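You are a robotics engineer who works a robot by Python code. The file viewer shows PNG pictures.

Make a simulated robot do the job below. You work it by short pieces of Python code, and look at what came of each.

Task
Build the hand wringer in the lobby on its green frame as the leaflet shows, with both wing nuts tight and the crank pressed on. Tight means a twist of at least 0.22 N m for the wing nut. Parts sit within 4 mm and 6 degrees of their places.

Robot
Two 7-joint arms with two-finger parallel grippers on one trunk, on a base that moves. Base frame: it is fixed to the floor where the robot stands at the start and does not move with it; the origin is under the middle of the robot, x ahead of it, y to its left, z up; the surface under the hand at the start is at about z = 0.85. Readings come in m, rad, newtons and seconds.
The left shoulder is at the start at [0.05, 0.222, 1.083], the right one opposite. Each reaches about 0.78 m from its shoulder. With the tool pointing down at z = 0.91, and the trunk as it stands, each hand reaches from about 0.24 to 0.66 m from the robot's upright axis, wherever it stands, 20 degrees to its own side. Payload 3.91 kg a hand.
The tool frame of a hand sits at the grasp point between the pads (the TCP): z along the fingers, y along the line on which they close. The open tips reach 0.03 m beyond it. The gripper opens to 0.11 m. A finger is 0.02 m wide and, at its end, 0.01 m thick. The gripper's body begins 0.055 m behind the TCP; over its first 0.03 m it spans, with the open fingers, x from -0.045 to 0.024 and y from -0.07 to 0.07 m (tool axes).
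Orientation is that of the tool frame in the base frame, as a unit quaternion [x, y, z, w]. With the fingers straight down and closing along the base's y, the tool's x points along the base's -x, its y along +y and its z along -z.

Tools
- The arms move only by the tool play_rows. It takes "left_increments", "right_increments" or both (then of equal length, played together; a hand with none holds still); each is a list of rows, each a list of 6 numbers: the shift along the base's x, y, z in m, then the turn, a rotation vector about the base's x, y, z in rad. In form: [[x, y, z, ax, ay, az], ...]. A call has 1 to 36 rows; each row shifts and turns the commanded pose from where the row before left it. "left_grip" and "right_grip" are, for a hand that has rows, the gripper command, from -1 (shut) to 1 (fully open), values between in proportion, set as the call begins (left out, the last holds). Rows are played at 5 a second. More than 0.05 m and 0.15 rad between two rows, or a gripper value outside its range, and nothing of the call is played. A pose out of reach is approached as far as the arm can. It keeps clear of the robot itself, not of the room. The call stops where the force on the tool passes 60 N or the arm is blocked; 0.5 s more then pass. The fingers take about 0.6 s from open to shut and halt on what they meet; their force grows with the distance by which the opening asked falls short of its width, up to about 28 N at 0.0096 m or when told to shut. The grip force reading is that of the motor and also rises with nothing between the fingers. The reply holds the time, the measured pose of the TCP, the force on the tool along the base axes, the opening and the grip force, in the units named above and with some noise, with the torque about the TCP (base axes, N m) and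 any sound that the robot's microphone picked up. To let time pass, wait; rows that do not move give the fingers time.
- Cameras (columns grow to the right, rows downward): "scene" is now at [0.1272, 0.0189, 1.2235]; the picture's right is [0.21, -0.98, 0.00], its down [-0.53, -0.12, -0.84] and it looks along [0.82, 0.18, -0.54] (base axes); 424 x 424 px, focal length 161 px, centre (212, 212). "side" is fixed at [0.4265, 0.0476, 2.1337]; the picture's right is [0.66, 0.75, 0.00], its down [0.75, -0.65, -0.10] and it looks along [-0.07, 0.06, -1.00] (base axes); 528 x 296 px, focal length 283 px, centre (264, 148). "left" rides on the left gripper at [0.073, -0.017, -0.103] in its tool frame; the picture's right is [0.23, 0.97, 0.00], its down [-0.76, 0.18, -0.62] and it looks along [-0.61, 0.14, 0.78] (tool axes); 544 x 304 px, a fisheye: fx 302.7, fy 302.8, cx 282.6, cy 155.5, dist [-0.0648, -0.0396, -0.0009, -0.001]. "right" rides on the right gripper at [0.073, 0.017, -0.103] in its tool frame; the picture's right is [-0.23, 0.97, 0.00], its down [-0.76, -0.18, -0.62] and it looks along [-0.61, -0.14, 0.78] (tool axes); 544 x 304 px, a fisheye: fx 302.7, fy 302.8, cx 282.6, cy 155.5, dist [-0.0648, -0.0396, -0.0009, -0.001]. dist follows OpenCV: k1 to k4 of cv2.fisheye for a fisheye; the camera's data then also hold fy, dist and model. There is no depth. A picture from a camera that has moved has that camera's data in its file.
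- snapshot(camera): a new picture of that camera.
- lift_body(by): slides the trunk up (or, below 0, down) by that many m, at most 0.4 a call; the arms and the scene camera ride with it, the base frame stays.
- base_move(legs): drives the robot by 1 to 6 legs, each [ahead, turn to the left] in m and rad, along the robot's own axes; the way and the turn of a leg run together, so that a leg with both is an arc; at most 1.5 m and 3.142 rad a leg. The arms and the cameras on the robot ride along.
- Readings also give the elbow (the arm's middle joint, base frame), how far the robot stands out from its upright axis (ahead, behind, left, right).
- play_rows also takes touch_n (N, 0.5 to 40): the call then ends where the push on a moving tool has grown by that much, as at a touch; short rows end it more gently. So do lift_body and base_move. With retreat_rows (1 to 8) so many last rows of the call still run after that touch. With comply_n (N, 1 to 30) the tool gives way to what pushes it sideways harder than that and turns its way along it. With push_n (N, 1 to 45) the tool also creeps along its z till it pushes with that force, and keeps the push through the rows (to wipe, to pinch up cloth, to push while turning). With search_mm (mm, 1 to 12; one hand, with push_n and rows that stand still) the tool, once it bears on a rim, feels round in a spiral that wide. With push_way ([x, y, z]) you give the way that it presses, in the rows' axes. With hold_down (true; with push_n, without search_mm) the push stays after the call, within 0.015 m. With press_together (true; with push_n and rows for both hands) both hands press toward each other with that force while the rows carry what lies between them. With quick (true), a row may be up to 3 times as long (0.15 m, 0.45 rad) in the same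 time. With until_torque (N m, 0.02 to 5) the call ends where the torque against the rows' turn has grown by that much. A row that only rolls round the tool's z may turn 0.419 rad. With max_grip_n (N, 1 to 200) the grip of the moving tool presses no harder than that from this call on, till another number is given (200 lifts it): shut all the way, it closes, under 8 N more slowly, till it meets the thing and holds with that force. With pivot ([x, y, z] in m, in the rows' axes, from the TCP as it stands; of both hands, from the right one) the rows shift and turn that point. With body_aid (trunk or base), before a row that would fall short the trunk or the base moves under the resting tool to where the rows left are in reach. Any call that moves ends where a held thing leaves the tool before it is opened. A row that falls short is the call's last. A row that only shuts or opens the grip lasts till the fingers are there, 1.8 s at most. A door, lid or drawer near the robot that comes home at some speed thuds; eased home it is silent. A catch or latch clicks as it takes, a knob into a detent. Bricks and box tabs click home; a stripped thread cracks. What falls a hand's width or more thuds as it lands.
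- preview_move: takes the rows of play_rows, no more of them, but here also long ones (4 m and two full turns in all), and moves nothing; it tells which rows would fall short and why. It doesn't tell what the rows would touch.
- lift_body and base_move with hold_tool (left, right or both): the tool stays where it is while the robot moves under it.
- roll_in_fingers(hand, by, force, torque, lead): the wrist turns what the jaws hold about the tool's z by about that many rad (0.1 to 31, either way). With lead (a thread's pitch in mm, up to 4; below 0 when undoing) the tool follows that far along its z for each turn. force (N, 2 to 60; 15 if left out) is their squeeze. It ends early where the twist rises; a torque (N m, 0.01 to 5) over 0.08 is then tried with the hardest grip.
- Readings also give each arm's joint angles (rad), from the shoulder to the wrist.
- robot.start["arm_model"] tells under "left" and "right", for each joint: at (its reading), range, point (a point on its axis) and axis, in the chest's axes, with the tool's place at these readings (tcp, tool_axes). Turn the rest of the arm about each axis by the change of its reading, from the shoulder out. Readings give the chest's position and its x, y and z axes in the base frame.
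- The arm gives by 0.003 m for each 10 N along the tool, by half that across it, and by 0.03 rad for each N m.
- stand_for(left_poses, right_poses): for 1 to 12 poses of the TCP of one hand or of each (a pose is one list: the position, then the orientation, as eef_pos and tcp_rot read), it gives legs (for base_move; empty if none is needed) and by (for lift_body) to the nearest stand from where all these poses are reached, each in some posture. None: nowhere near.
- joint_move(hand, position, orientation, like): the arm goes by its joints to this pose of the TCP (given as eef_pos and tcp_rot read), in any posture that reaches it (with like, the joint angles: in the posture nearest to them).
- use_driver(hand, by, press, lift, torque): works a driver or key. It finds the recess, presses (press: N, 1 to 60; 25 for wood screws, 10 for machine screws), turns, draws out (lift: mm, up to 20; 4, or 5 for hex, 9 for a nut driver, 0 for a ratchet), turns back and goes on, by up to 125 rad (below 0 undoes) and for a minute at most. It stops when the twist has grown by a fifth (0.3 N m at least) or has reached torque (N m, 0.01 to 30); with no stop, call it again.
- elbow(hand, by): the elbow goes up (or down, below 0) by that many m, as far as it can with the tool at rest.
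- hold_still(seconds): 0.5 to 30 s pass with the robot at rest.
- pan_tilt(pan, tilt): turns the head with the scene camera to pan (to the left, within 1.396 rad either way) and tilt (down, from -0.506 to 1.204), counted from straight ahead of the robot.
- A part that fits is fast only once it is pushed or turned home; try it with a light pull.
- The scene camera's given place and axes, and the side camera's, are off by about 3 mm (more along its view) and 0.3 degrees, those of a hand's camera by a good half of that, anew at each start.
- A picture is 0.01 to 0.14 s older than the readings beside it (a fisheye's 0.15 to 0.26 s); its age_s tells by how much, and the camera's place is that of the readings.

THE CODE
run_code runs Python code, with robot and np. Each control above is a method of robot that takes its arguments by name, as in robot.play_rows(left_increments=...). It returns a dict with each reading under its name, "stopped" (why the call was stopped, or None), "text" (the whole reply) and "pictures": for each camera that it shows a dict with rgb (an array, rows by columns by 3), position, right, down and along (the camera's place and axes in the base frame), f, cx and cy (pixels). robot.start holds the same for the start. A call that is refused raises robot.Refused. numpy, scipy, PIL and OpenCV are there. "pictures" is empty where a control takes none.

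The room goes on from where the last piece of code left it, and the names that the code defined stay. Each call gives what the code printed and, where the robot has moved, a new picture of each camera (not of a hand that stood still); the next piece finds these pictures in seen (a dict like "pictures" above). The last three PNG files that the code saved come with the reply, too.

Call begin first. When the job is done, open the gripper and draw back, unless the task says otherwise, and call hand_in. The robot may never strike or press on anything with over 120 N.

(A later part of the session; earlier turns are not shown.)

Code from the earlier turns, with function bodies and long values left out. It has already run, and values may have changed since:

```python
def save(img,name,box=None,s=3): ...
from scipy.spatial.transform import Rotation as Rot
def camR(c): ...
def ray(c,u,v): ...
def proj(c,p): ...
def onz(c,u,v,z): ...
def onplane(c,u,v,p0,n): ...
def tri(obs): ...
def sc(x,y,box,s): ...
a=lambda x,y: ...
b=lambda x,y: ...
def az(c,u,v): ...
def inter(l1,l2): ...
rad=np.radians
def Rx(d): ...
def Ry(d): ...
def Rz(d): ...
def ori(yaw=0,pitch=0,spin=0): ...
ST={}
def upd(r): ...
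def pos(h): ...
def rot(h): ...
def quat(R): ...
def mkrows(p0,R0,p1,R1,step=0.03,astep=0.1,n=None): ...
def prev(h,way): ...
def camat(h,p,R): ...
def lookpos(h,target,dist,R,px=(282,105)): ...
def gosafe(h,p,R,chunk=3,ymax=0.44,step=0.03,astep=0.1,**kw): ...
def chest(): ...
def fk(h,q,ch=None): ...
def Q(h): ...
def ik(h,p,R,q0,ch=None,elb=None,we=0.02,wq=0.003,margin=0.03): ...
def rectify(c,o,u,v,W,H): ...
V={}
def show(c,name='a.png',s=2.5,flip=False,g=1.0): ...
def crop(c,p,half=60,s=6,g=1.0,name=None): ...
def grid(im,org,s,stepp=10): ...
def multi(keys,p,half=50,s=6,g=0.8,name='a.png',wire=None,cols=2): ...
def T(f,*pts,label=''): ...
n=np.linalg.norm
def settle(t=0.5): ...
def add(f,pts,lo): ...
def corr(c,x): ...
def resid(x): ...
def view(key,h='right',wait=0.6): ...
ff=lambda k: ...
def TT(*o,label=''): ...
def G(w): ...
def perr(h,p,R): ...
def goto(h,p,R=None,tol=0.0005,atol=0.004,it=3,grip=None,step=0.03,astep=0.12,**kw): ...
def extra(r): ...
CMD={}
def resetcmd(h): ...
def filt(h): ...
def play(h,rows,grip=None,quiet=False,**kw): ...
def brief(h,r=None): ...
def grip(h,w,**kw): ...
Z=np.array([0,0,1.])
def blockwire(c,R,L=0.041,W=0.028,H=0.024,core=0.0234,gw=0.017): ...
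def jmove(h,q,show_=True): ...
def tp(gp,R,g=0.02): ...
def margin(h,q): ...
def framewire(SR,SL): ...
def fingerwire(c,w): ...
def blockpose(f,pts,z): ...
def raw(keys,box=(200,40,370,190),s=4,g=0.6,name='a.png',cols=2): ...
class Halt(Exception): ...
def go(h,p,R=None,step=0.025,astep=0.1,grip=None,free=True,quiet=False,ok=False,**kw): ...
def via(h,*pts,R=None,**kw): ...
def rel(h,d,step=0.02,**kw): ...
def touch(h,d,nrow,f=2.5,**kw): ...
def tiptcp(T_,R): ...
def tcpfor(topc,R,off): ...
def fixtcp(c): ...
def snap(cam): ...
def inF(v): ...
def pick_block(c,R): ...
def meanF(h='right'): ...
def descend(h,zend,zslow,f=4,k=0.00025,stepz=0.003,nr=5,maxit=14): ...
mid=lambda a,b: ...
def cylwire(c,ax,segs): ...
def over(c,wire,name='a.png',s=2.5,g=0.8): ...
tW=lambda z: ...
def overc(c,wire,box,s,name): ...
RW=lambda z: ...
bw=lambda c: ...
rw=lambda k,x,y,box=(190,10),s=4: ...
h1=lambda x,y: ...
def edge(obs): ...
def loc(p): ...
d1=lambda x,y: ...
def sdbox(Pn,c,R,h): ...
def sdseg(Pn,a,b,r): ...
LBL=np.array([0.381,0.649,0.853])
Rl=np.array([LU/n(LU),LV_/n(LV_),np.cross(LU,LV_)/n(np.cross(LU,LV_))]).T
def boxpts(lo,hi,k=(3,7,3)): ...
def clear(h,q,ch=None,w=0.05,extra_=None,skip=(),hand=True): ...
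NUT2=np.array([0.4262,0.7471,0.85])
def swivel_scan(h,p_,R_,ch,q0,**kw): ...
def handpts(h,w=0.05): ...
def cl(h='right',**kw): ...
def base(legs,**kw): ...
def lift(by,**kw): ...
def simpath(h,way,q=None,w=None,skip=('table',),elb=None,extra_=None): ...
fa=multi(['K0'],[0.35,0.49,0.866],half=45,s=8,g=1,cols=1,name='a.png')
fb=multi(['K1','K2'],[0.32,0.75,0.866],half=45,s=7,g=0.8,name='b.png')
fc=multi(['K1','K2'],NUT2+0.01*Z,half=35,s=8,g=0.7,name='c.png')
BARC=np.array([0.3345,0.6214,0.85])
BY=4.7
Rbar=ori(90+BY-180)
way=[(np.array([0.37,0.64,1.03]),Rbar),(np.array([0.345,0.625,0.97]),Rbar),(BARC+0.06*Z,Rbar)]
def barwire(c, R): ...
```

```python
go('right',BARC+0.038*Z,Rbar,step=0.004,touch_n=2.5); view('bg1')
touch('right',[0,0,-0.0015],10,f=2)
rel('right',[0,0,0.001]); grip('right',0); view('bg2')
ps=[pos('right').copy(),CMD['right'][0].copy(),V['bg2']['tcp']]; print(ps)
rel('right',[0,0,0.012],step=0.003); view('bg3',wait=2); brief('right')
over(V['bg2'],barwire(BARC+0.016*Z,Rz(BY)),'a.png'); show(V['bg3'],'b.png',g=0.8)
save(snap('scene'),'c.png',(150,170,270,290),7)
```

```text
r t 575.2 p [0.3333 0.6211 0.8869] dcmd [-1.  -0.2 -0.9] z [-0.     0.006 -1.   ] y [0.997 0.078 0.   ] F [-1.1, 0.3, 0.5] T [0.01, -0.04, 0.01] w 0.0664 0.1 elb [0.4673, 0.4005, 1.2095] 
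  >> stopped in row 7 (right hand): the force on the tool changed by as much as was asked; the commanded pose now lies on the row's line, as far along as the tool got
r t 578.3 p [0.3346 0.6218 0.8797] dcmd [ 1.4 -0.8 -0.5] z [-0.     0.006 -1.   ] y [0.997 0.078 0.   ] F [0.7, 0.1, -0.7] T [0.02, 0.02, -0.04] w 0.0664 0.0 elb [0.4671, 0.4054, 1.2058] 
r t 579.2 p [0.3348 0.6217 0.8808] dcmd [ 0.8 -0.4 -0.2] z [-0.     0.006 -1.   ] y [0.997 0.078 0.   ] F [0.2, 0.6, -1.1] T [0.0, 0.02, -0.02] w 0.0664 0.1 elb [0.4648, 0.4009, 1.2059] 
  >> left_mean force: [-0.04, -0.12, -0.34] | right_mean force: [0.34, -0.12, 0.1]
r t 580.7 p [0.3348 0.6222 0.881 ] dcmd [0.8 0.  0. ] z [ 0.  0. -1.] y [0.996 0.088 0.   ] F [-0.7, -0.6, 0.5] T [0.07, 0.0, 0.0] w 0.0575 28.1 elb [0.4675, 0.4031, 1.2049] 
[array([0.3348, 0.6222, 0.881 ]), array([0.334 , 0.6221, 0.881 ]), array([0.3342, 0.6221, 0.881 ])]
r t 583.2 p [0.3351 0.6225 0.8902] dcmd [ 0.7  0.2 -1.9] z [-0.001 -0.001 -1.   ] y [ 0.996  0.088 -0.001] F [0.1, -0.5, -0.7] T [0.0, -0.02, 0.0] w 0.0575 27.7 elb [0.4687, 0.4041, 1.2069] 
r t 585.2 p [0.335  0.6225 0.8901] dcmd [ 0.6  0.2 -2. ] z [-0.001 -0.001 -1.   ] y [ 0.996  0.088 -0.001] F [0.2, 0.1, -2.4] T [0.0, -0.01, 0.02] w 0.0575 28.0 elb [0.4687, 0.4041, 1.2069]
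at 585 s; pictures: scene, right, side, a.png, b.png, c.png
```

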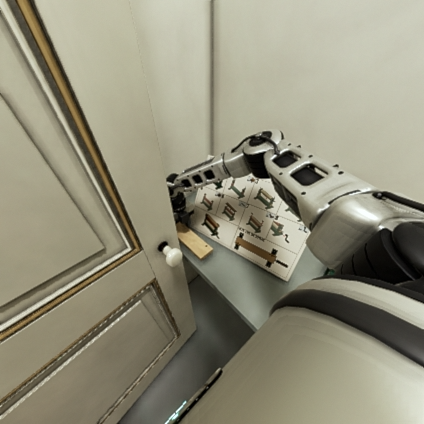

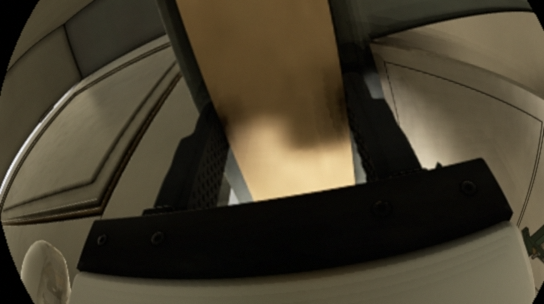

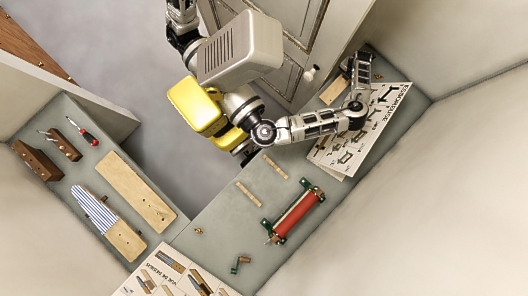

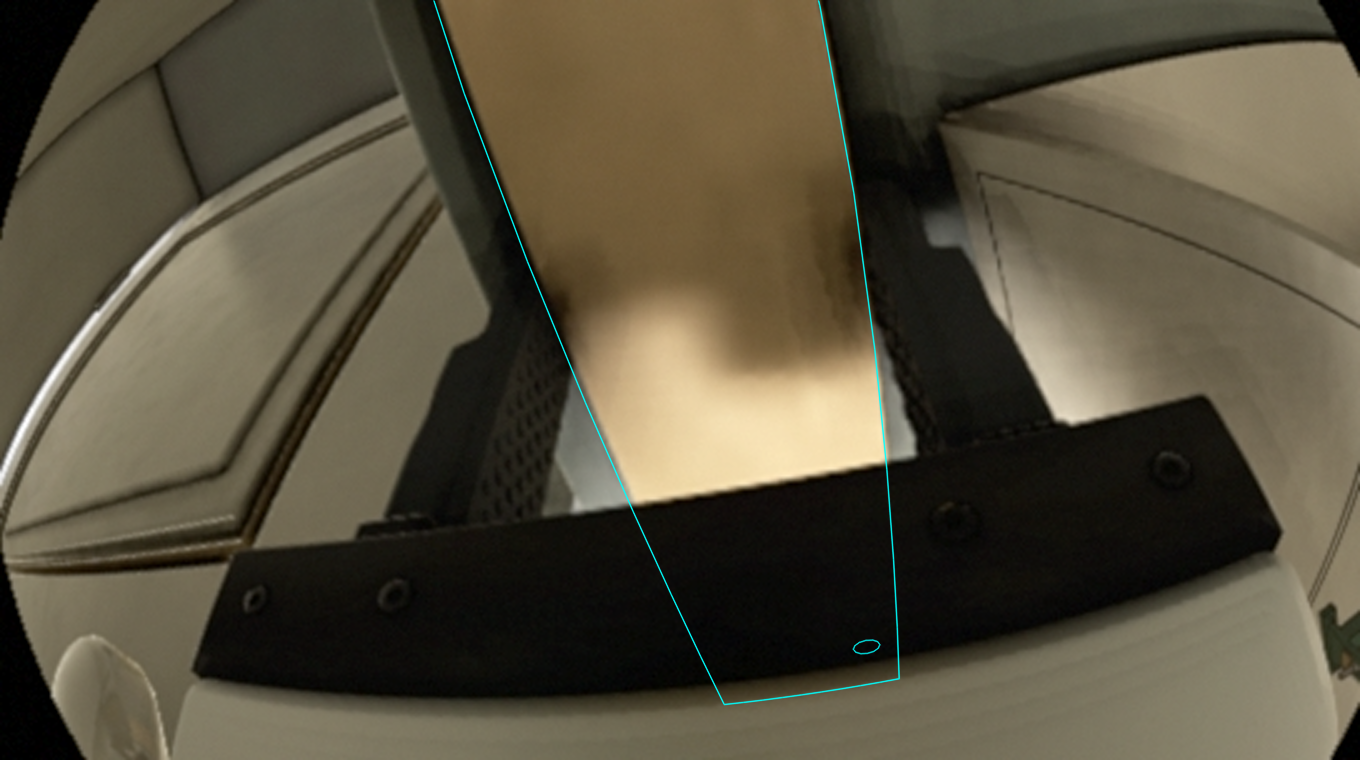

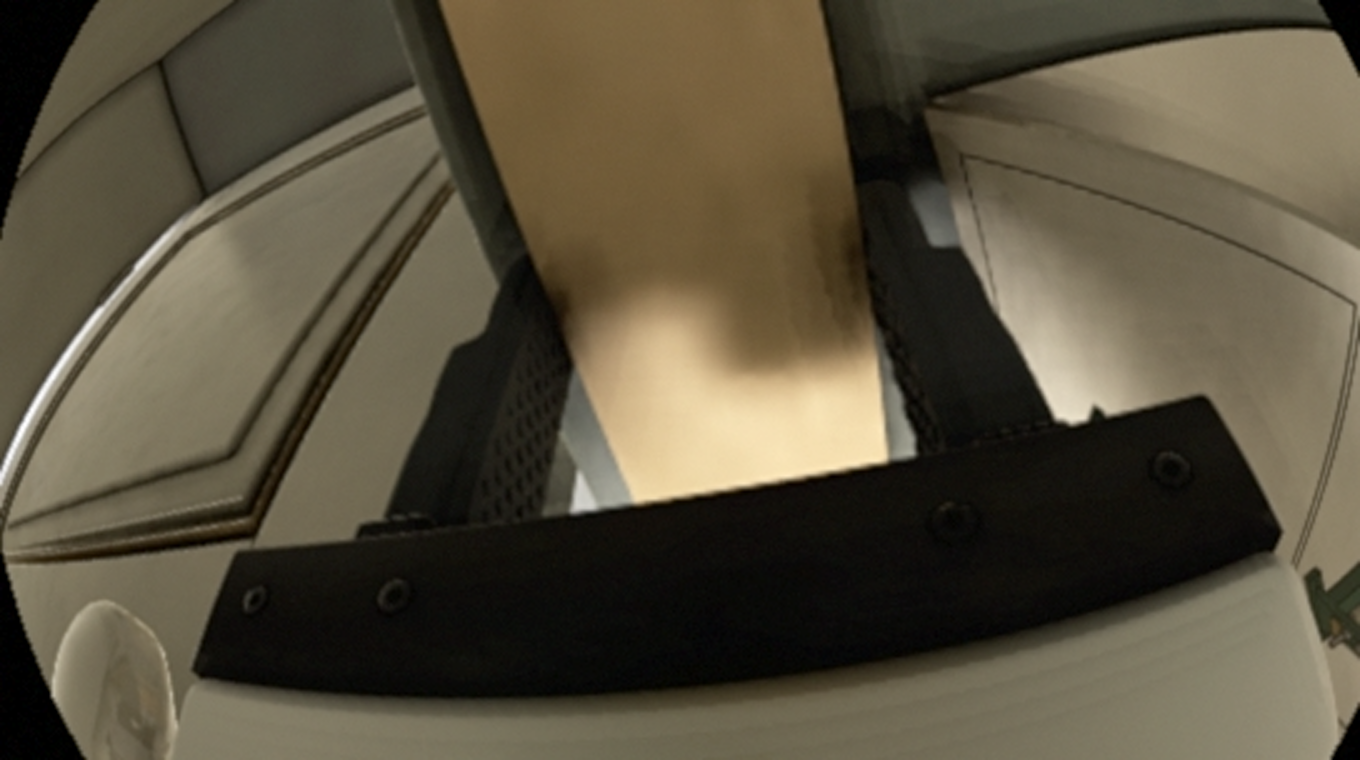

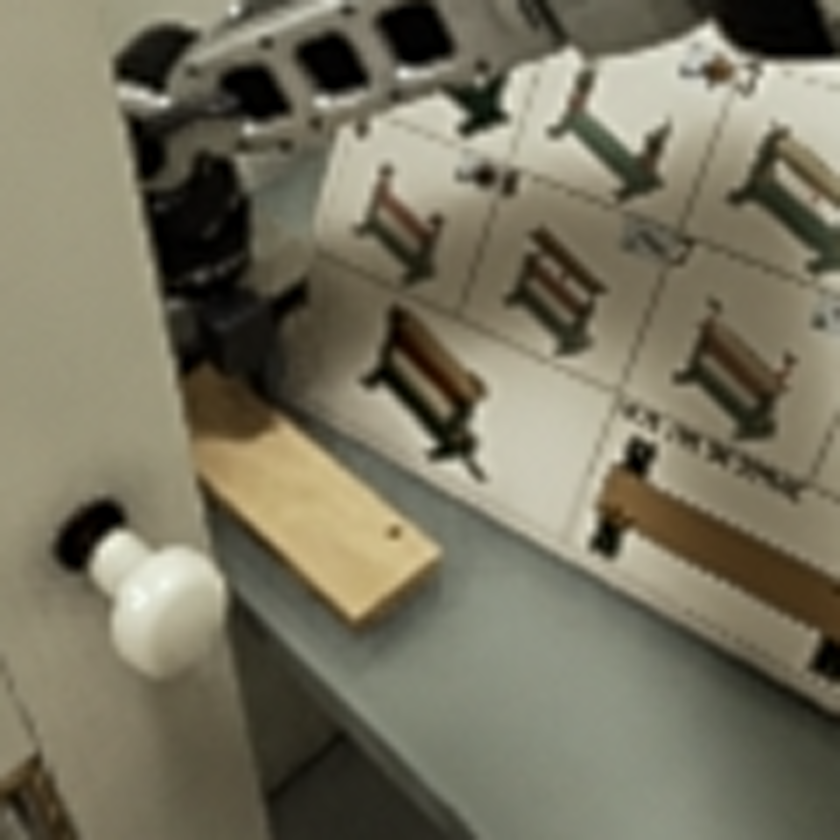

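```python
gpB=np.mean(ps,0); RgB=Rot.from_matrix([V['bg2']['R'],V['bg3']['R'],CMD['right'][1]]).mean().as_matrix()
offB=RgB.T@(BARC+0.016*Z-gpB); RoffB=RgB.T@Rz(BY); print(offB,np.degrees(Rot.from_matrix(RgB@Rbar.T).as_rotvec()))
BP=boxpts([-0.15,-0.029,0.015],[0.15,0.029,0.031],(13,2,2))
way=[(np.array([0.345,0.623,0.94]),Rbar),(np.array([0.39,0.62,1.04]),Rbar),(np.array([0.405,0.52,1.12]),Rbar),(np.array([0.41,0.42,1.17]),Rbar)]
simpath('right',way,extra_=BP)
for p_,R_ in way: go('right',p_,R_,step=0.015); cl(extra_=BP)
view('bg4')
for bx,by,hd in [(0.10,0.10,80),(0.10,0.10,73),(0.075,0.015,73),(0.075,0.015,60),(0.075,0.015,45),(0.075,0.015,22)]:
    ch=(np.array([bx,by,chest()[0][2]]),Rz(hd)); print(hd,by,fk('right',Q('right'),ch)[0].round(2),clear('right',Q('right'),ch,extra_=BP)[:2])
raw(['bg2','bg4'],box=(150,0,400,220),s=3,g=0.8)
```

```text
[-0.0008  0.0001  0.015 ] [-0.0583 -0.0396  0.1739]
[0.345 0.623 0.94 ] err 0.0 elb [0.48 0.39 1.24] lim 3 0.46 worst (0.02, 'leaflet', 'hand') end [(0.027, 'leaflet', 'hand'), (0.034, 'door', 'hand'), (0.052, 'knob', 'hand')]
[0.39 0.62 1.04] err 0.0 elb [0.51 0.36 1.28] lim 3 0.5 worst (0.031, 'leaflet', 'hand') end [(0.042, 'leaflet', 'hand'), (0.062, 'wallL', 'hand'), (0.069, 'door', 'hand')]
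[0.405 0.52  1.12 ] err 0.0 elb [0.57 0.28 1.31] lim 6 0.44 worst (0.052, 'leaflet', 'hand') end [(0.071, 'door', 'hand'), (0.079, 'leaflet', 'hand'), (0.093, 'wallB', 'elbow')]
[0.41 0.42 1.17] err 0.0 elb [0.6  0.21 1.29] lim 6 0.24 worst (0.067, 'wallB', 'elbow') end [(0.067, 'wallB', 'elbow'), (0.095, 'door', 'hand'), (0.122, 'leaflet', 'hand')]
r t 587.0 p [0.3455 0.6225 0.942 ] dcmd [ 0.4 -0.4  1.5] z [-0.001 -0.001 -1.   ] y [ 0.996  0.088 -0.001] F [-0.3, -0.1, -2.1] T [-0.01, 0.01, 0.02] w 0.0575 27.8 elb [0.4817, 0.3894, 1.2374] 
clear [(0.026, 'leaflet', 'hand'), (0.035, 'door', 'hand'), (0.053, 'knob', 'hand')]
r t 589.4 p [0.3898 0.6183 1.0396] dcmd [-0.2 -1.4 -0.3] z [-0.001 -0.001 -1.   ] y [ 0.996  0.088 -0.001] F [-0.5, 0.4, -2.5] T [0.01, 0.01, 0.03] w 0.0575 27.3 elb [0.5134, 0.3614, 1.276] 
clear [(0.041, 'leaflet', 'hand'), (0.064, 'wallL', 'hand'), (0.069, 'door', 'hand')]
r t 592.2 p [0.4053 0.5214 1.119 ] dcmd [ 0.2  1.1 -0.8] z [ 0.    -0.003 -1.   ] y [ 0.997  0.081 -0.   ] F [-0.3, 0.6, -1.9] T [0.02, -0.02, -0.04] w 0.0575 27.9 elb [0.5656, 0.2842, 1.3026] 
clear [(0.072, 'door', 'hand'), (0.076, 'leaflet', 'hand'), (0.093, 'wallB', 'elbow')]
r t 594.7 p [0.41   0.421  1.1713] dcmd [-0.   0.8  1. ] z [ 0.    -0.003 -1.   ] y [ 0.997  0.078 -0.   ] F [0.3, -0.5, -1.0] T [-0.02, -0.03, 0.0] w 0.0575 27.7 elb [0.6022, 0.2131, 1.2908] 
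clear [(0.068, 'wallB', 'elbow'), (0.097, 'door', 'hand'), (0.121, 'leaflet', 'hand')]
80 0.1 [0.45 0.38 1.17] [(0.062, 'wallB', 'elbow'), (0.079, 'leaflet', 'hand')]
73 0.1 [0.48 0.33 1.17] [(0.05, 'leaflet', 'hand'), (0.066, 'wallB', 'elbow')]
73 0.015 [0.46 0.25 1.17] [(0.09, 'leaflet', 'hand'), (0.098, 'wallB', 'elbow')]
60 0.015 [0.5  0.15 1.17] [(0.054, 'leaflet', 'hand'), (0.099, 'frame', 'hand')]
45 0.015 [0.52 0.04 1.17] [(0.094, 'frame', 'hand'), (0.104, 'wallB', 'hand')]
22 0.015 [ 0.5  -0.14  1.17] [(0.094, 'frame', 'hand'), (0.121, 'wallB', 'hand')]
at 595 s; pictures: scene, right, side, a.png
```

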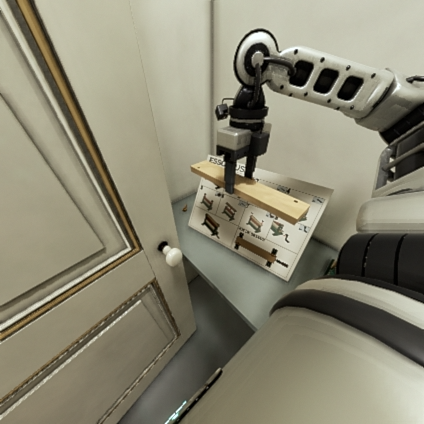

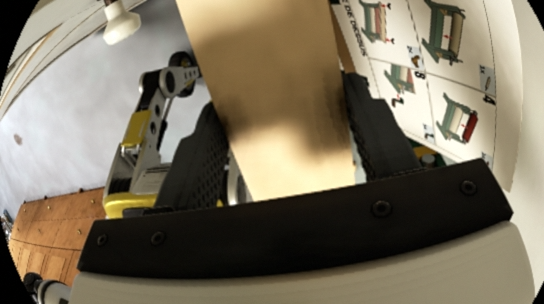

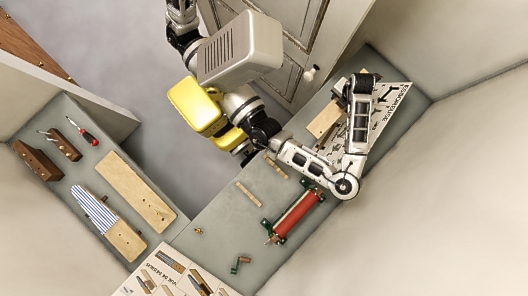

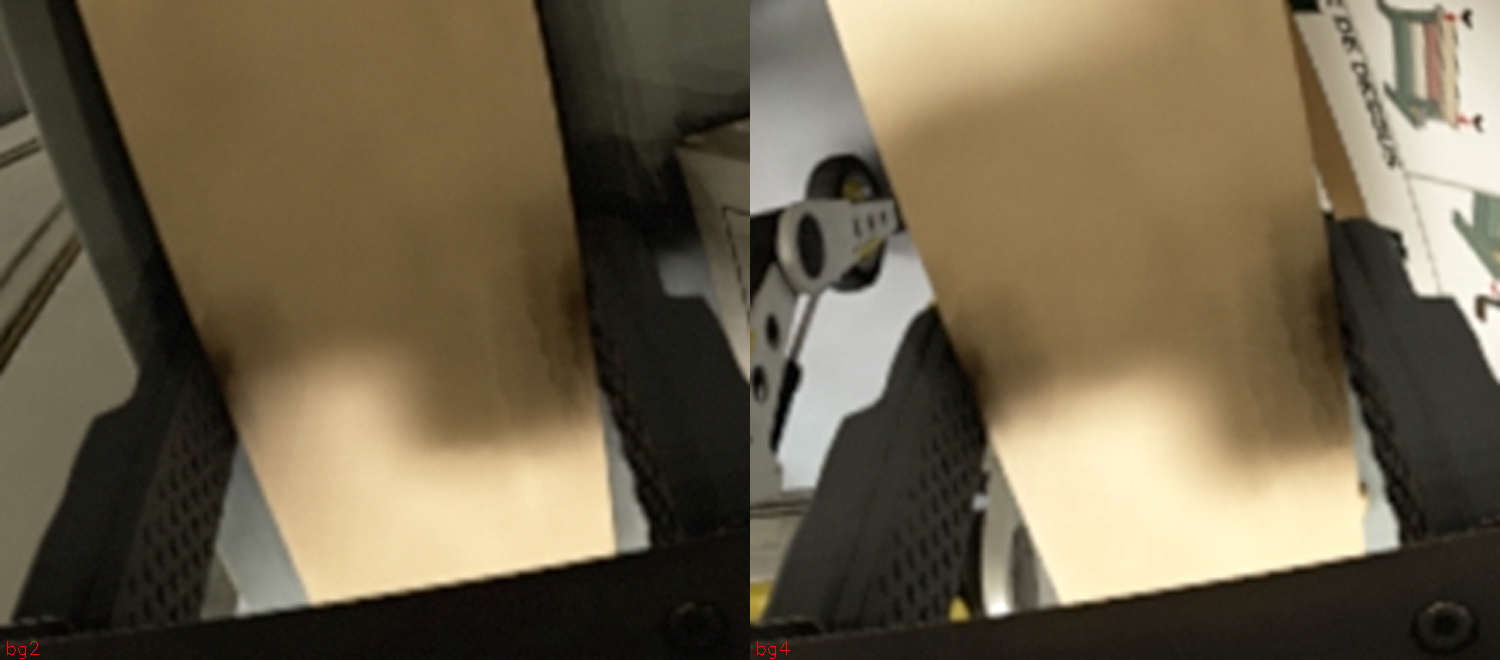

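```python
hd=lambda: ST['robot x, y, heading'][2]
base([[0,rad(73.5)-hd()]]); base([[-0.088,0]]); base([[0,rad(22.6)-hd()]])
upd(robot.pan_tilt(pan=-0.35,tilt=0.6)); view('bg5'); raw(['bg2','bg5'],box=(150,0,400,220),s=3,g=0.8)
```

```text
base 0.1036 0.0973 73.3 chest [0.0994, 0.0969, 1.2073] None
r t 597.4 p [0.483  0.3302 1.172 ] dcmd [0. 0. 0.] z [-0.    -0.003 -1.   ] y [ 0.984 -0.18   0.   ] F [0.4, 0.8, -1.2] T [0.02, -0.04, 0.03] w 0.0575 28.4 elb [0.6152, 0.0831, 1.2917] 
clear [(0.066, 'wallB', 'elbow'), (0.098, 'leaflet', 'hand'), (0.168, 'frame', 'hand')]
clear [(0.097, 'door', 'elbow'), (0.397, 'knob', 'upper'), (0.417, 'wallL', 'elbow')]
base 0.0737 0.0154 73.3 chest [0.075, 0.0151, 1.2073] None
r t 599.6 p [0.4583 0.2473 1.1705] dcmd [0. 0. 0.] z [-0.    -0.003 -1.   ] y [ 0.984 -0.18   0.   ] F [-1.0, -0.1, -2.0] T [0.04, -0.03, 0.01] w 0.0575 28.3 elb [0.5893, -0.0026, 1.2922] 
clear [(0.098, 'wallB', 'elbow'), (0.136, 'frame', 'hand'), (0.136, 'leaflet', 'hand')]
clear [(0.174, 'door', 'elbow'), (0.461, 'knob', 'upper'), (0.496, 'wallL', 'elbow')]
base 0.0748 0.0127 22.9 chest [0.0751, 0.015, 1.2073] None
r t 603.1 p [ 0.4971 -0.1339  1.1714] dcmd [0. 0. 0.] z [-0.001 -0.002 -1.   ] y [ 0.488 -0.873  0.001] F [0.0, 0.8, -1.2] T [-0.03, -0.01, 0.01] w 0.0575 27.8 elb [0.3893, -0.3933, 1.2902] 
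clear [(0.138, 'frame', 'hand'), (0.162, 'wallB', 'hand'), (0.215, 'leaflet2', 'elbow')]
clear [(0.132, 'door', 'elbow'), (0.298, 'knob', 'upper'), (0.394, 'table', 'upper')]
at 605 s; pictures: scene, right, left, side, a.png
```

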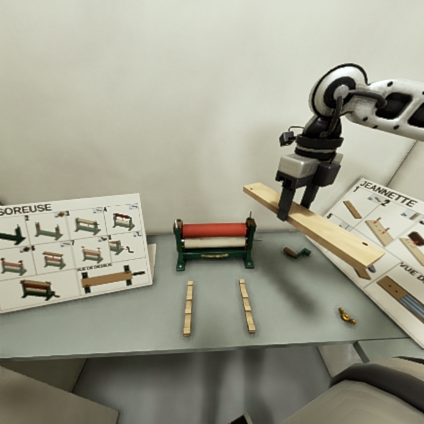

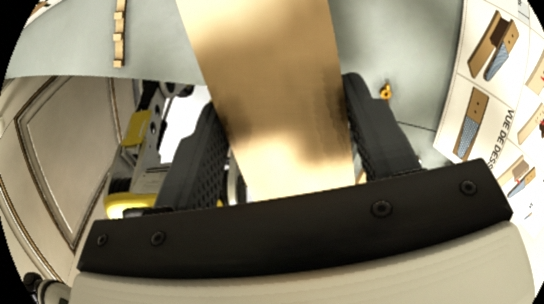

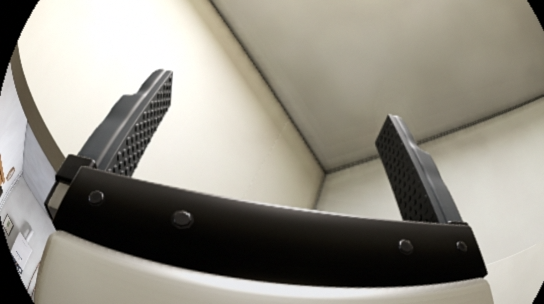

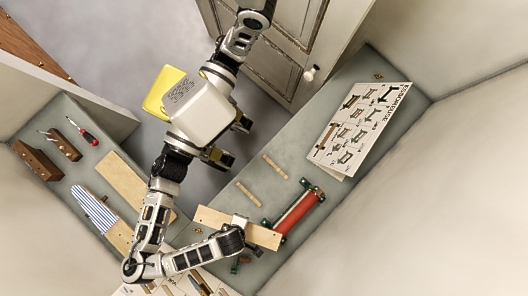

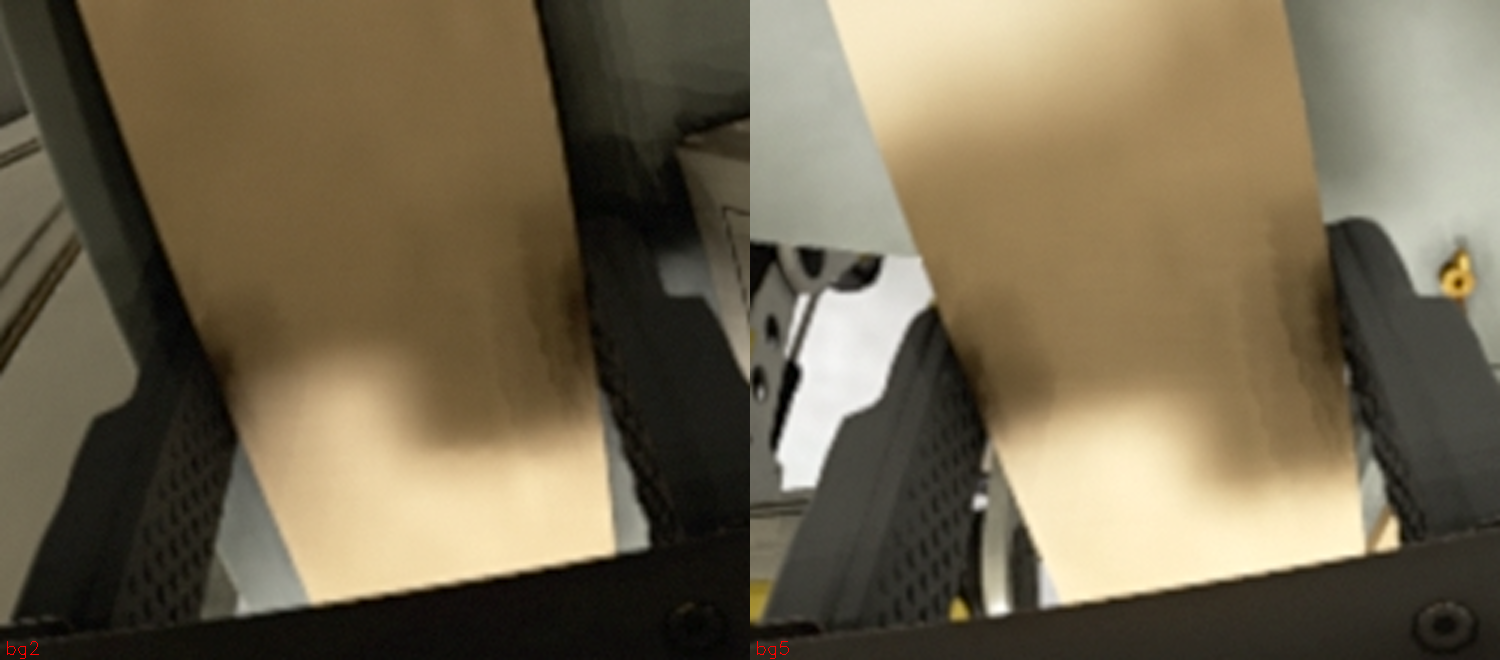

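```python
FCe=np.array([0.624,0.0425,0]); RB2=Rz(4.95)@RoffB.T
tB=lambda ztop: FCe+ztop*Z-RB2@offB
way=[(np.array([0.52,-0.04,1.13]),RB2),(tB(1.10),RB2)]
simpath('right',way,extra_=BP)
go('right',*way[0],step=0.015,astep=0.06); go('right',*way[1],step=0.015)
go('right',tB(1.075),RB2,step=0.008)
go('right',tB(1.063),RB2,step=0.003,touch_n=2); view('bp0')
s2=snap('scene'); save(s2,'a.png',(155,170,275,260),10); d2=snap('side'); save(d2,'b.png',(250,165,340,260),10)
```

```text
[ 0.52 -0.04  1.13] err 0.0 elb [ 0.44 -0.32  1.31] lim 6 0.43 worst (0.067, 'frame', 'hand') end [(0.07, 'frame', 'hand'), (0.18, 'wallB', 'hand'), (0.181, 'leaflet', 'hand')]
[0.624 0.043 1.115] err 0.0 elb [ 0.49 -0.21  1.31] lim 6 0.47 worst (0.039, 'frame', 'hand') end [(0.039, 'frame', 'hand'), (0.07, 'wallB', 'hand'), (0.087, 'leaflet', 'hand')]
r t 609.8 p [ 0.5194 -0.0386  1.1299] dcmd [-0.3  0.7 -0. ] z [-0.003 -0.006 -1.   ] y [ 0.996  0.092 -0.003] F [-0.6, 0.5, -1.4] T [0.0, 0.01, 0.0] w 0.0575 28.2 elb [0.4435, -0.3167, 1.3099] 
r t 612.6 p [0.6226 0.0431 1.1137] dcmd [-0.8 -0.1 -0.9] z [ 0.004  0.002 -1.   ] y [0.996 0.089 0.004] F [-0.2, -0.1, -2.4] T [0.0, -0.01, 0.01] w 0.0575 27.9 elb [0.4878, -0.2076, 1.3094] 
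r t 614.3 p [0.6237 0.0413 1.0894] dcmd [-0.1 -1.5 -0.5] z [ 0.004  0.002 -1.   ] y [0.996 0.089 0.004] F [-0.5, 0.5, -2.0] T [-0.02, 0.02, 0.0] w 0.0575 28.0 elb [0.486, -0.2133, 1.2984] 
r t 616.0 p [0.6223 0.0421 1.0777] dcmd [-1.2 -0.9 -0.3] z [ 0.004  0.002 -1.   ] y [0.996 0.089 0.004] F [-0.5, -0.5, -2.2] T [-0.01, 0.0, 0.04] w 0.0575 27.9 elb [0.4893, -0.2115, 1.2894]
at 617 s; pictures: scene, right, side, a.png, b.png
```

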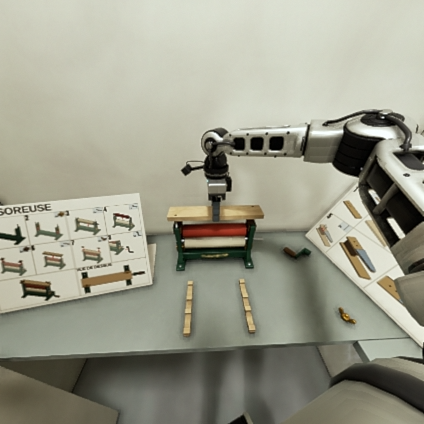

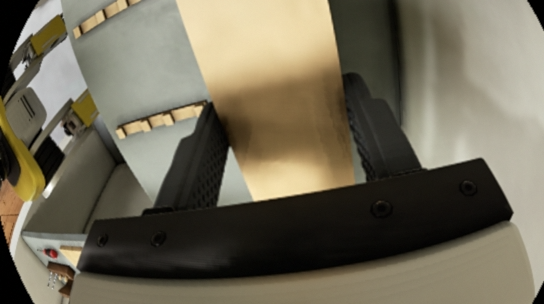

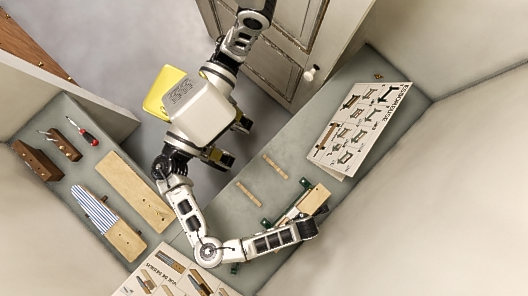

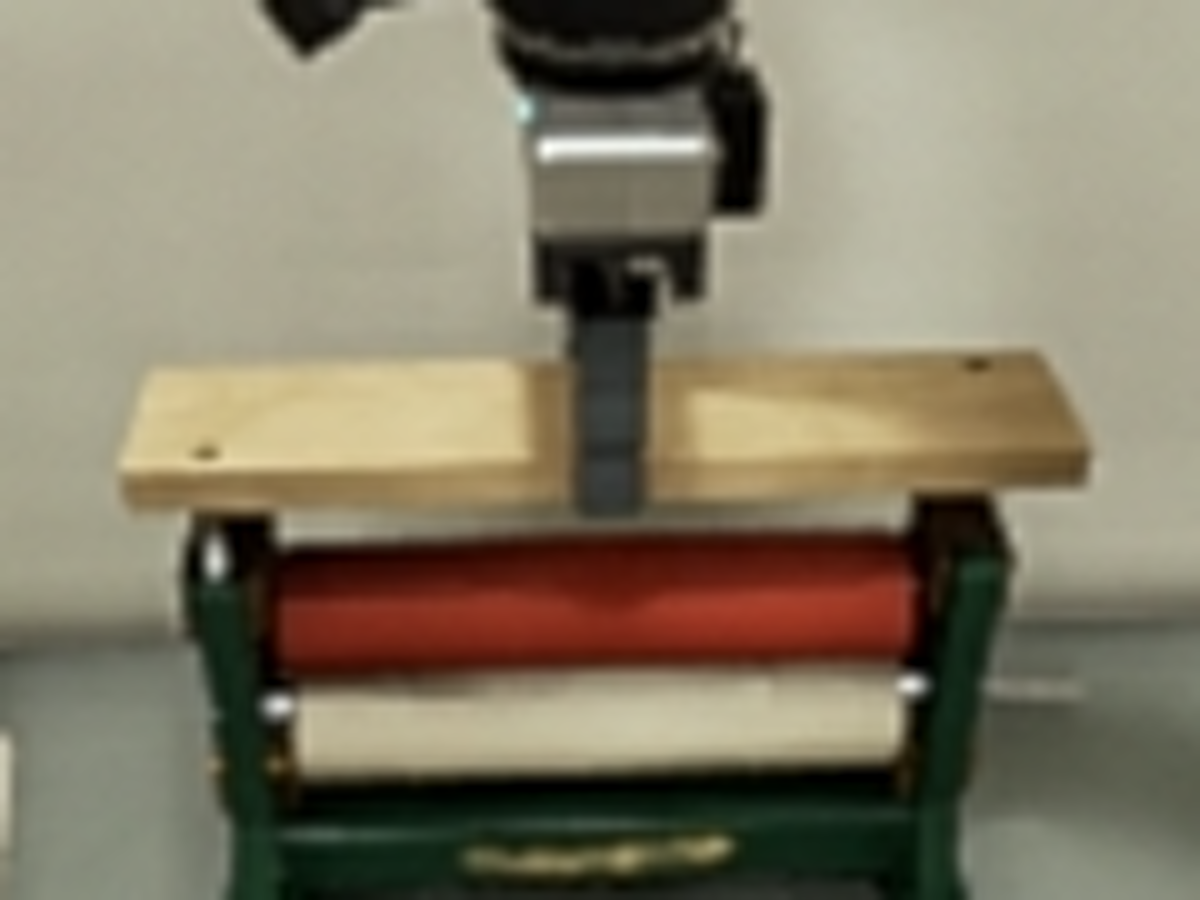

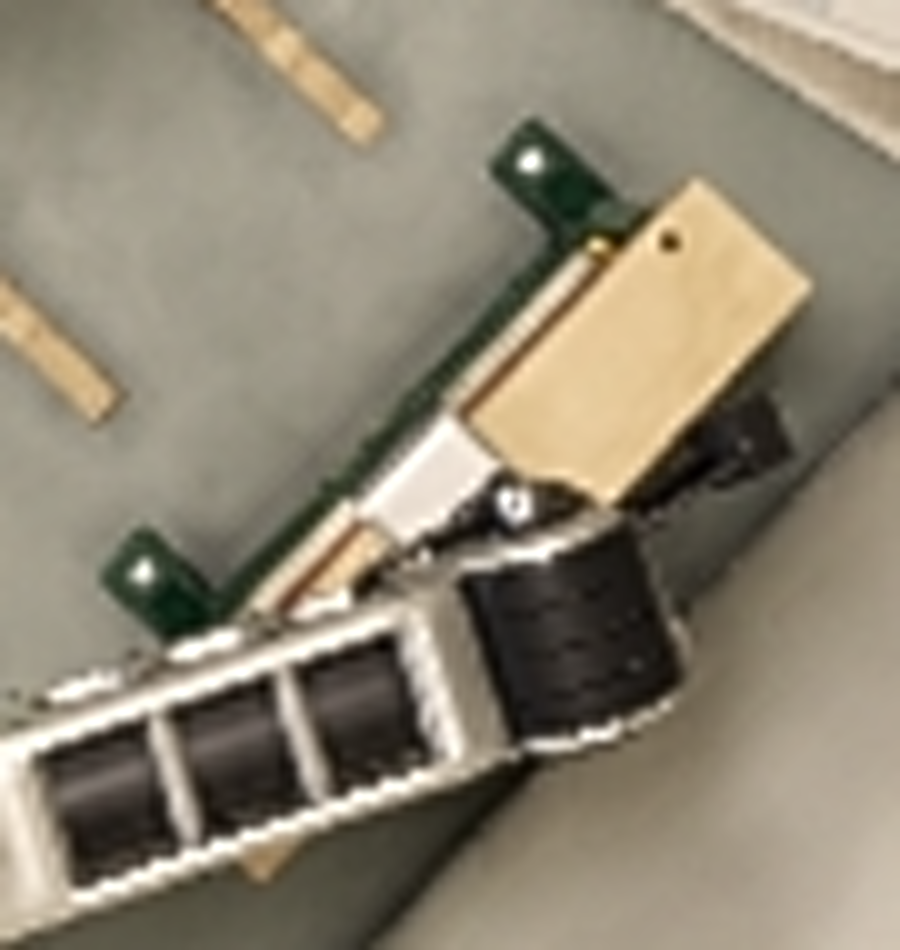

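```python
ph=onz(d2,*sc(669,241,(250,165),10),1.0625); pst=onz(d2,*sc(758,236,(240,165),10),1.043); print(ph,pst,inF(ph-pst))
st=touch('right',[0,0,-0.001],12,f=1.5); r=settle(1.5); brief('right')
s2=snap('scene'); save(s2,'a.png',(155,170,275,260),10)
```

```text
[0.5922 0.1642 1.0625] [0.5911 0.1645 1.043 ] [ 1.1 -0.3 19.5]
  >> stopped in row 8 (right hand): the force on the tool changed by as much as was asked; the commanded pose now lies on the row's line, as far along as the tool got
r t 619.2 p [0.6237 0.0453 1.0719] dcmd [-1.7  1.   0.3] z [ 0.004  0.002 -1.   ] y [0.996 0.086 0.004] F [-1.4, -0.4, -2.5] T [0.0, 0.04, -0.08] w 0.0575 27.9 elb [0.4897, -0.2102, 1.288] 
r t 620.7 p [0.6236 0.0454 1.0718] dcmd [-1.8  1.1  0.2] z [ 0.004  0.002 -1.   ] y [0.996 0.086 0.004] F [-1.0, 0.6, -1.5] T [-0.02, 0.01, -0.09] w 0.0575 27.6 elb [0.4897, -0.2102, 1.288]
at 621 s; pictures: scene, right, side, a.png
```

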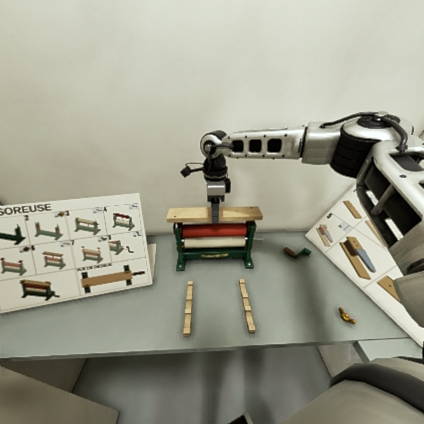

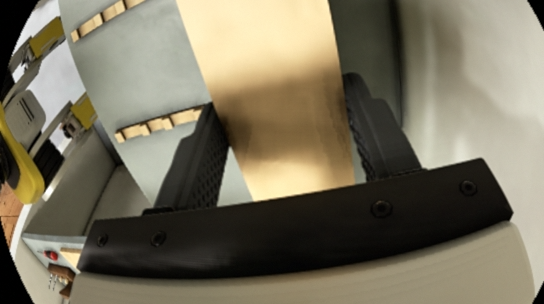

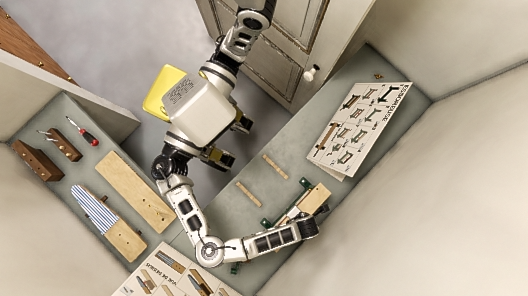

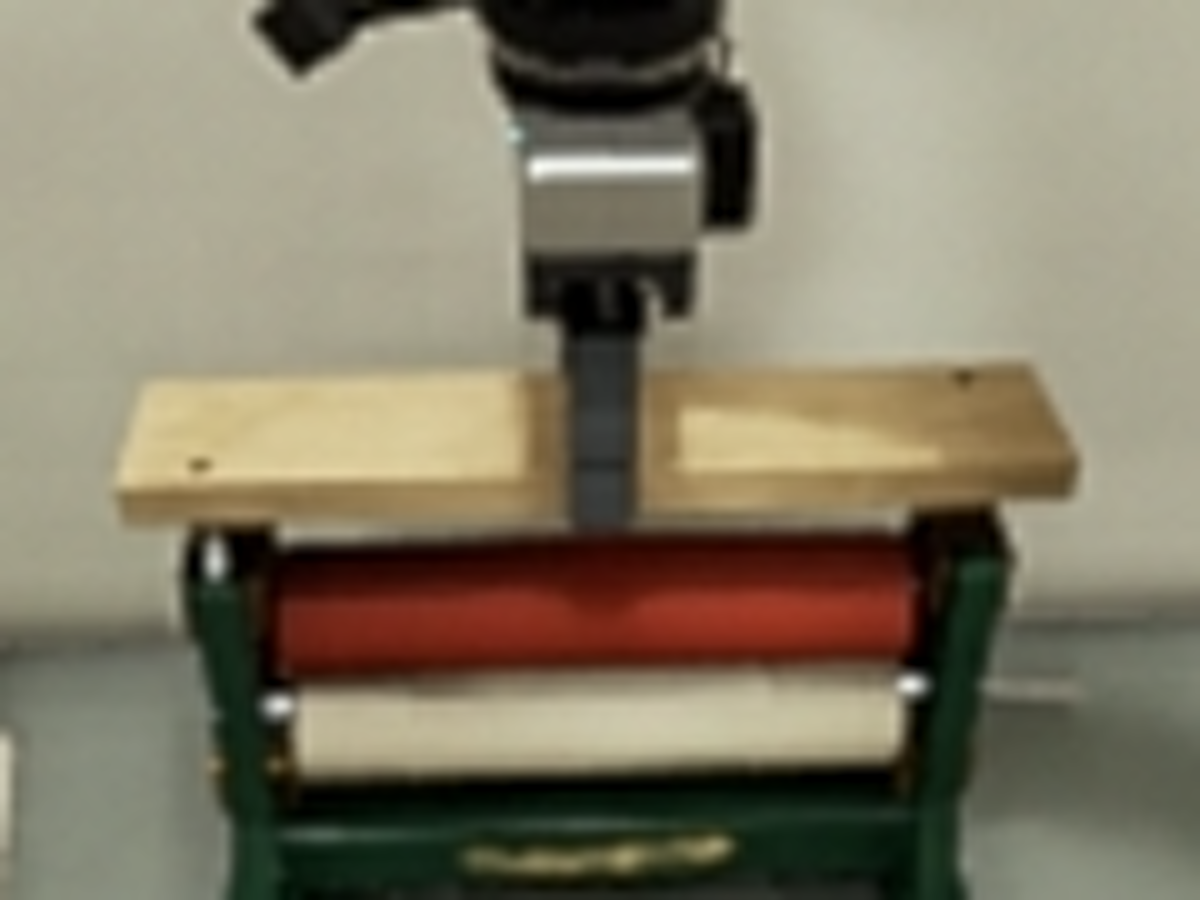

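```python
def meanFT(h='right',t=1.0):
    r=play(h,[[0]*6]*int(t*5),quiet=True); Ts=[r[h+'_wrist_torque']]
    F=np.array(r[h+'_mean force'],float) if h+'_mean force' in r else np.array(r[h+'_wrist_force'],float)
    for i in range(2): Ts.append(settle()[h+'_wrist_torque'])
    return F,np.mean(Ts,0)
resetcmd('right')
for i in range(6):
    F,Tq=meanFT(); print('F',F,'T',Tq.round(3))
    corr_=np.r_[np.clip(F[:2]*0.0003,-0.001,0.001)*(np.abs(F[:2])>0.8),0,0,0,np.clip(Tq[2]*0.03,-0.005,0.005)*(abs(Tq[2])>0.05)]
    if np.abs(corr_).max()>0: play('right',[corr_],quiet=True)
    st=touch('right',[0,0,-0.001],6,f=2.5)
    if st and i>=2 or pos('right')[2]<1.047: break
s2=snap('scene'); save(s2,'a.png',(155,170,275,260),10); view('bp1'); raw(['bg2','bp1'],box=(150,0,400,220),s=3,g=0.8,name='b.png')
```

```text
>> left_mean force: [0.25, 0.22, -0.06] | right_mean force: [-0.48, -0.23, -2.14]
F [-0.48 -0.23 -2.14] T [-0.023  0.01  -0.07 ]
r t 625.2 p [0.6252 0.0432 1.0652] dcmd [ 1.6 -2.2 -0.6] z [ 0.004  0.002 -1.   ] y [0.996 0.086 0.004] F [-0.2, 0.2, -1.7] T [-0.01, -0.06, -0.09] w 0.0575 27.8 elb [0.4909, -0.2141, 1.284] 
  >> left_mean force: [0.25, -0.16, -0.07] | right_mean force: [-0.28, -0.27, -1.81]
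F [-0.28 -0.27 -1.81] T [ 0.01  0.01 -0.01]
  >> stopped in row 6 (right hand): the force on the tool changed by as much as was asked; the commanded pose now lies on the row's line, as far along as the tool got
r t 629.8 p [0.6242 0.0428 1.0604] dcmd [ 0.1 -0.1  0.2] z [ 0.001  0.004 -1.   ] y [0.996 0.089 0.002] F [-0.6, 0.5, -1.1] T [-0.01, -0.03, -0.06] w 0.0575 28.2 elb [0.4939, -0.2114, 1.2829] 
  >> left_mean force: [-0.04, 0.05, -0.07] | right_mean force: [-0.14, 0.6, -2.22]
F [-0.14  0.6  -2.22] T [0.007 0.013 0.003]
r t 634.0 p [0.6249 0.0433 1.0542] dcmd [ 0.8  0.4 -0. ] z [ 0.    -0.003 -1.   ] y [ 0.996  0.086 -0.   ] F [0.1, 0.2, -1.3] T [-0.01, 0.01, -0.04] w 0.0575 27.9 elb [0.4951, -0.2085, 1.2785] 
  >> left_mean force: [0.18, 0.17, 0.0] | right_mean force: [0.03, -0.15, -1.82]
F [ 0.03 -0.15 -1.82] T [-0.003  0.02  -0.04 ]
r t 638.1 p [0.6231 0.044  1.0487] dcmd [-1.   1.1  0.5] z [ 0.001 -0.001 -1.   ] y [0.996 0.086 0.001] F [0.2, -1.1, -1.8] T [0.05, -0.01, 0.03] w 0.0575 27.9 elb [0.4926, -0.2105, 1.2788] 
  >> left_mean force: [0.01, -0.12, 0.03] | right_mean force: [0.16, -0.11, -1.89]
F [ 0.16 -0.11 -1.89] T [-0.007  0.003 -0.017]
  >> stopped in row 5 (right hand): the force on the tool changed by as much as was asked; the commanded pose now lies on the row's line, as far along as the tool got
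r t 642.2 p [0.6228 0.044  1.0455] dcmd [-1.9  0.6 -1.2] z [ 0.003  0.    -1.   ] y [0.996 0.086 0.003] F [0.0, 0.3, -1.5] T [-0.11, -0.02, 0.0] w 0.0575 28.1 elb [0.4962, -0.2123, 1.2744]
at 643 s; pictures: scene, right, side, a.png, b.png
```

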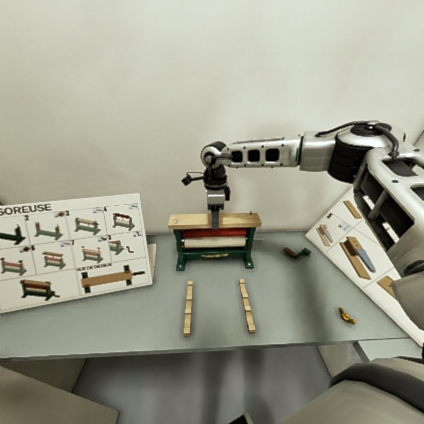

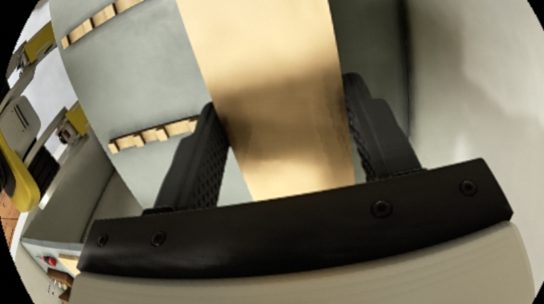

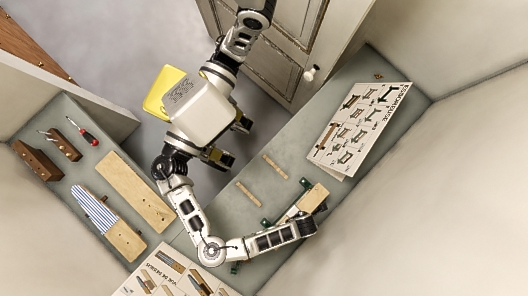

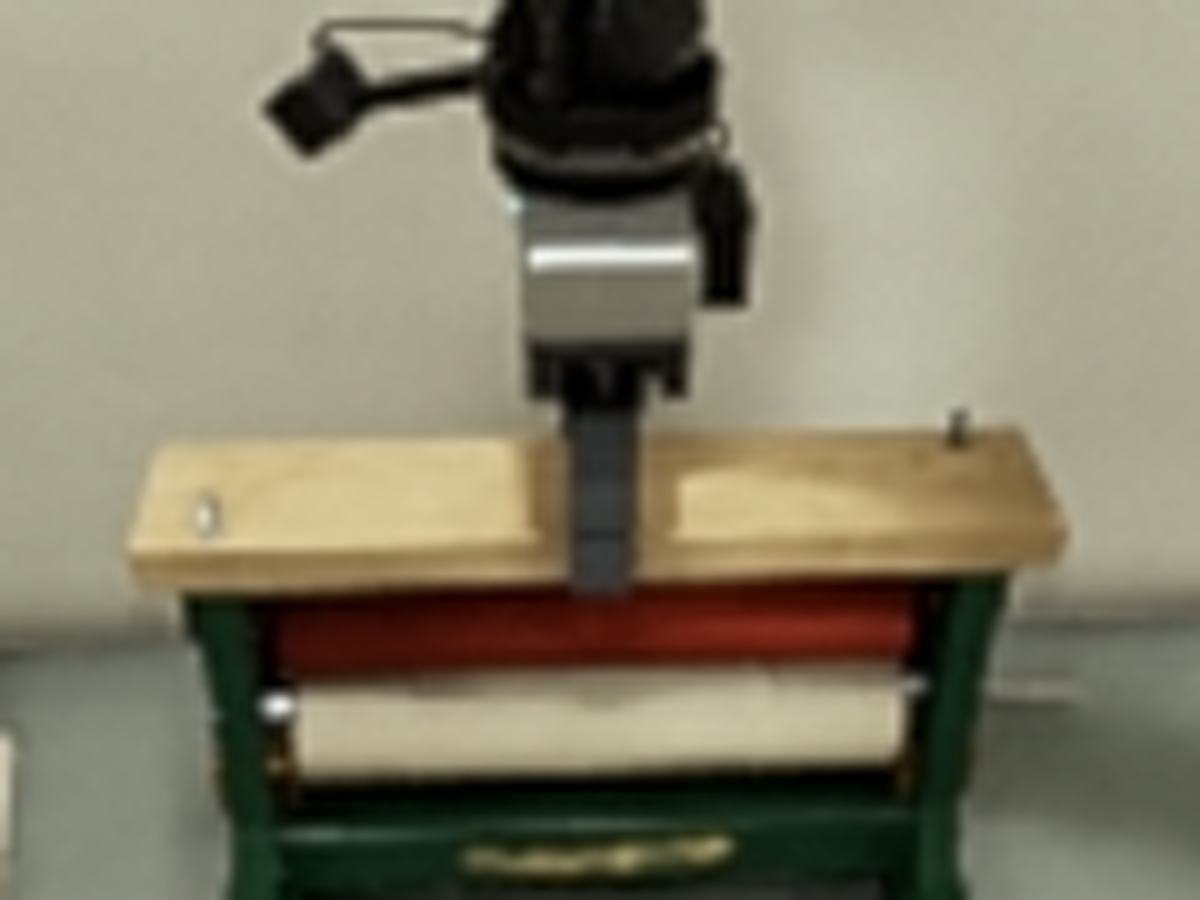

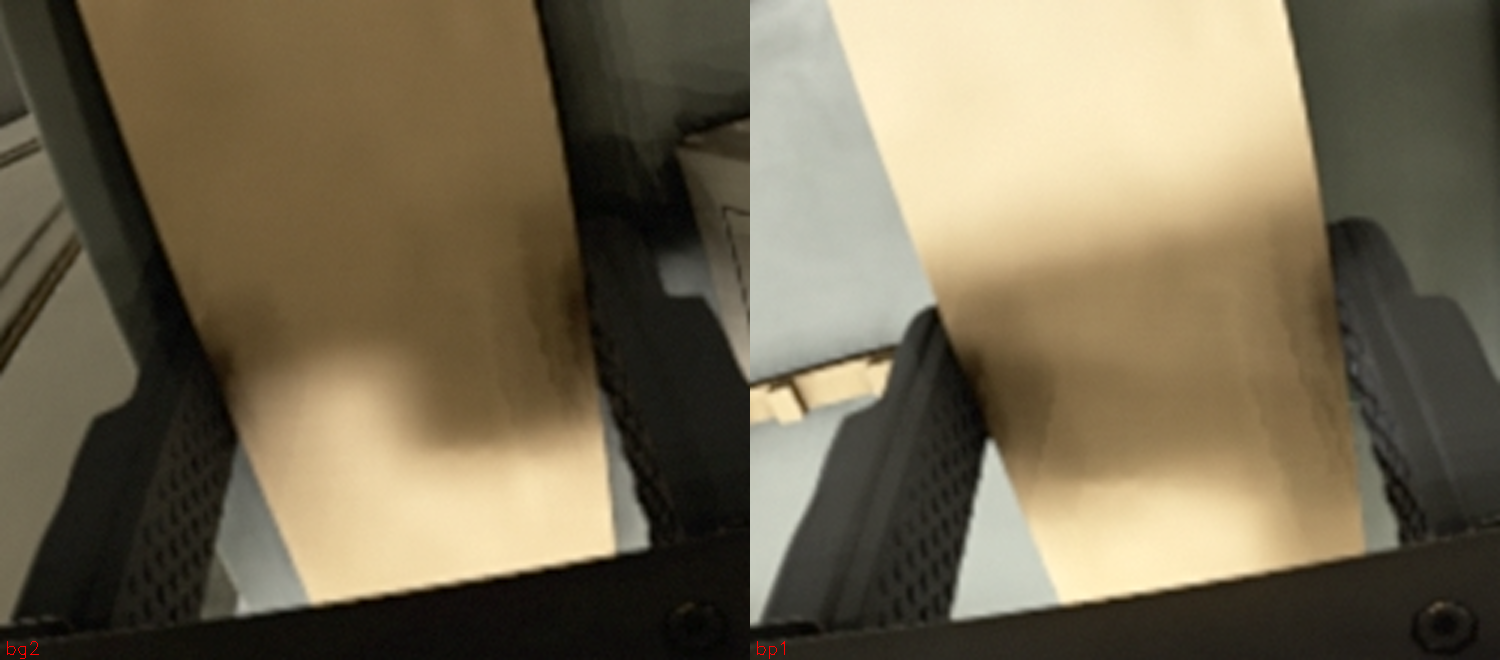

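```python
print(CMD)
print(pos('right'), rot('right'))
```

```text
{'left': [array([-0.0292,  0.1943,  1.9346]), array([[ 0.7827,  0.5828, -0.2185],
       [-0.6209,  0.7555, -0.2091],
       [ 0.0432,  0.2993,  0.9532]]), 1], 'right': [array([0.6247, 0.0434, 1.0467]), array([[-0.0862,  0.9963,  0.0028],
       [ 0.9963,  0.0862,  0.0001],
       [-0.0001,  0.0028, -1.    ]]), 1]}
[0.6228 0.044  1.0455] [[-0.0862  0.9963  0.0028]
 [ 0.9963  0.0862  0.0001]
 [-0.0001  0.0028 -1.    ]]
at 643 s; pictures: none, as the robot has not moved
```

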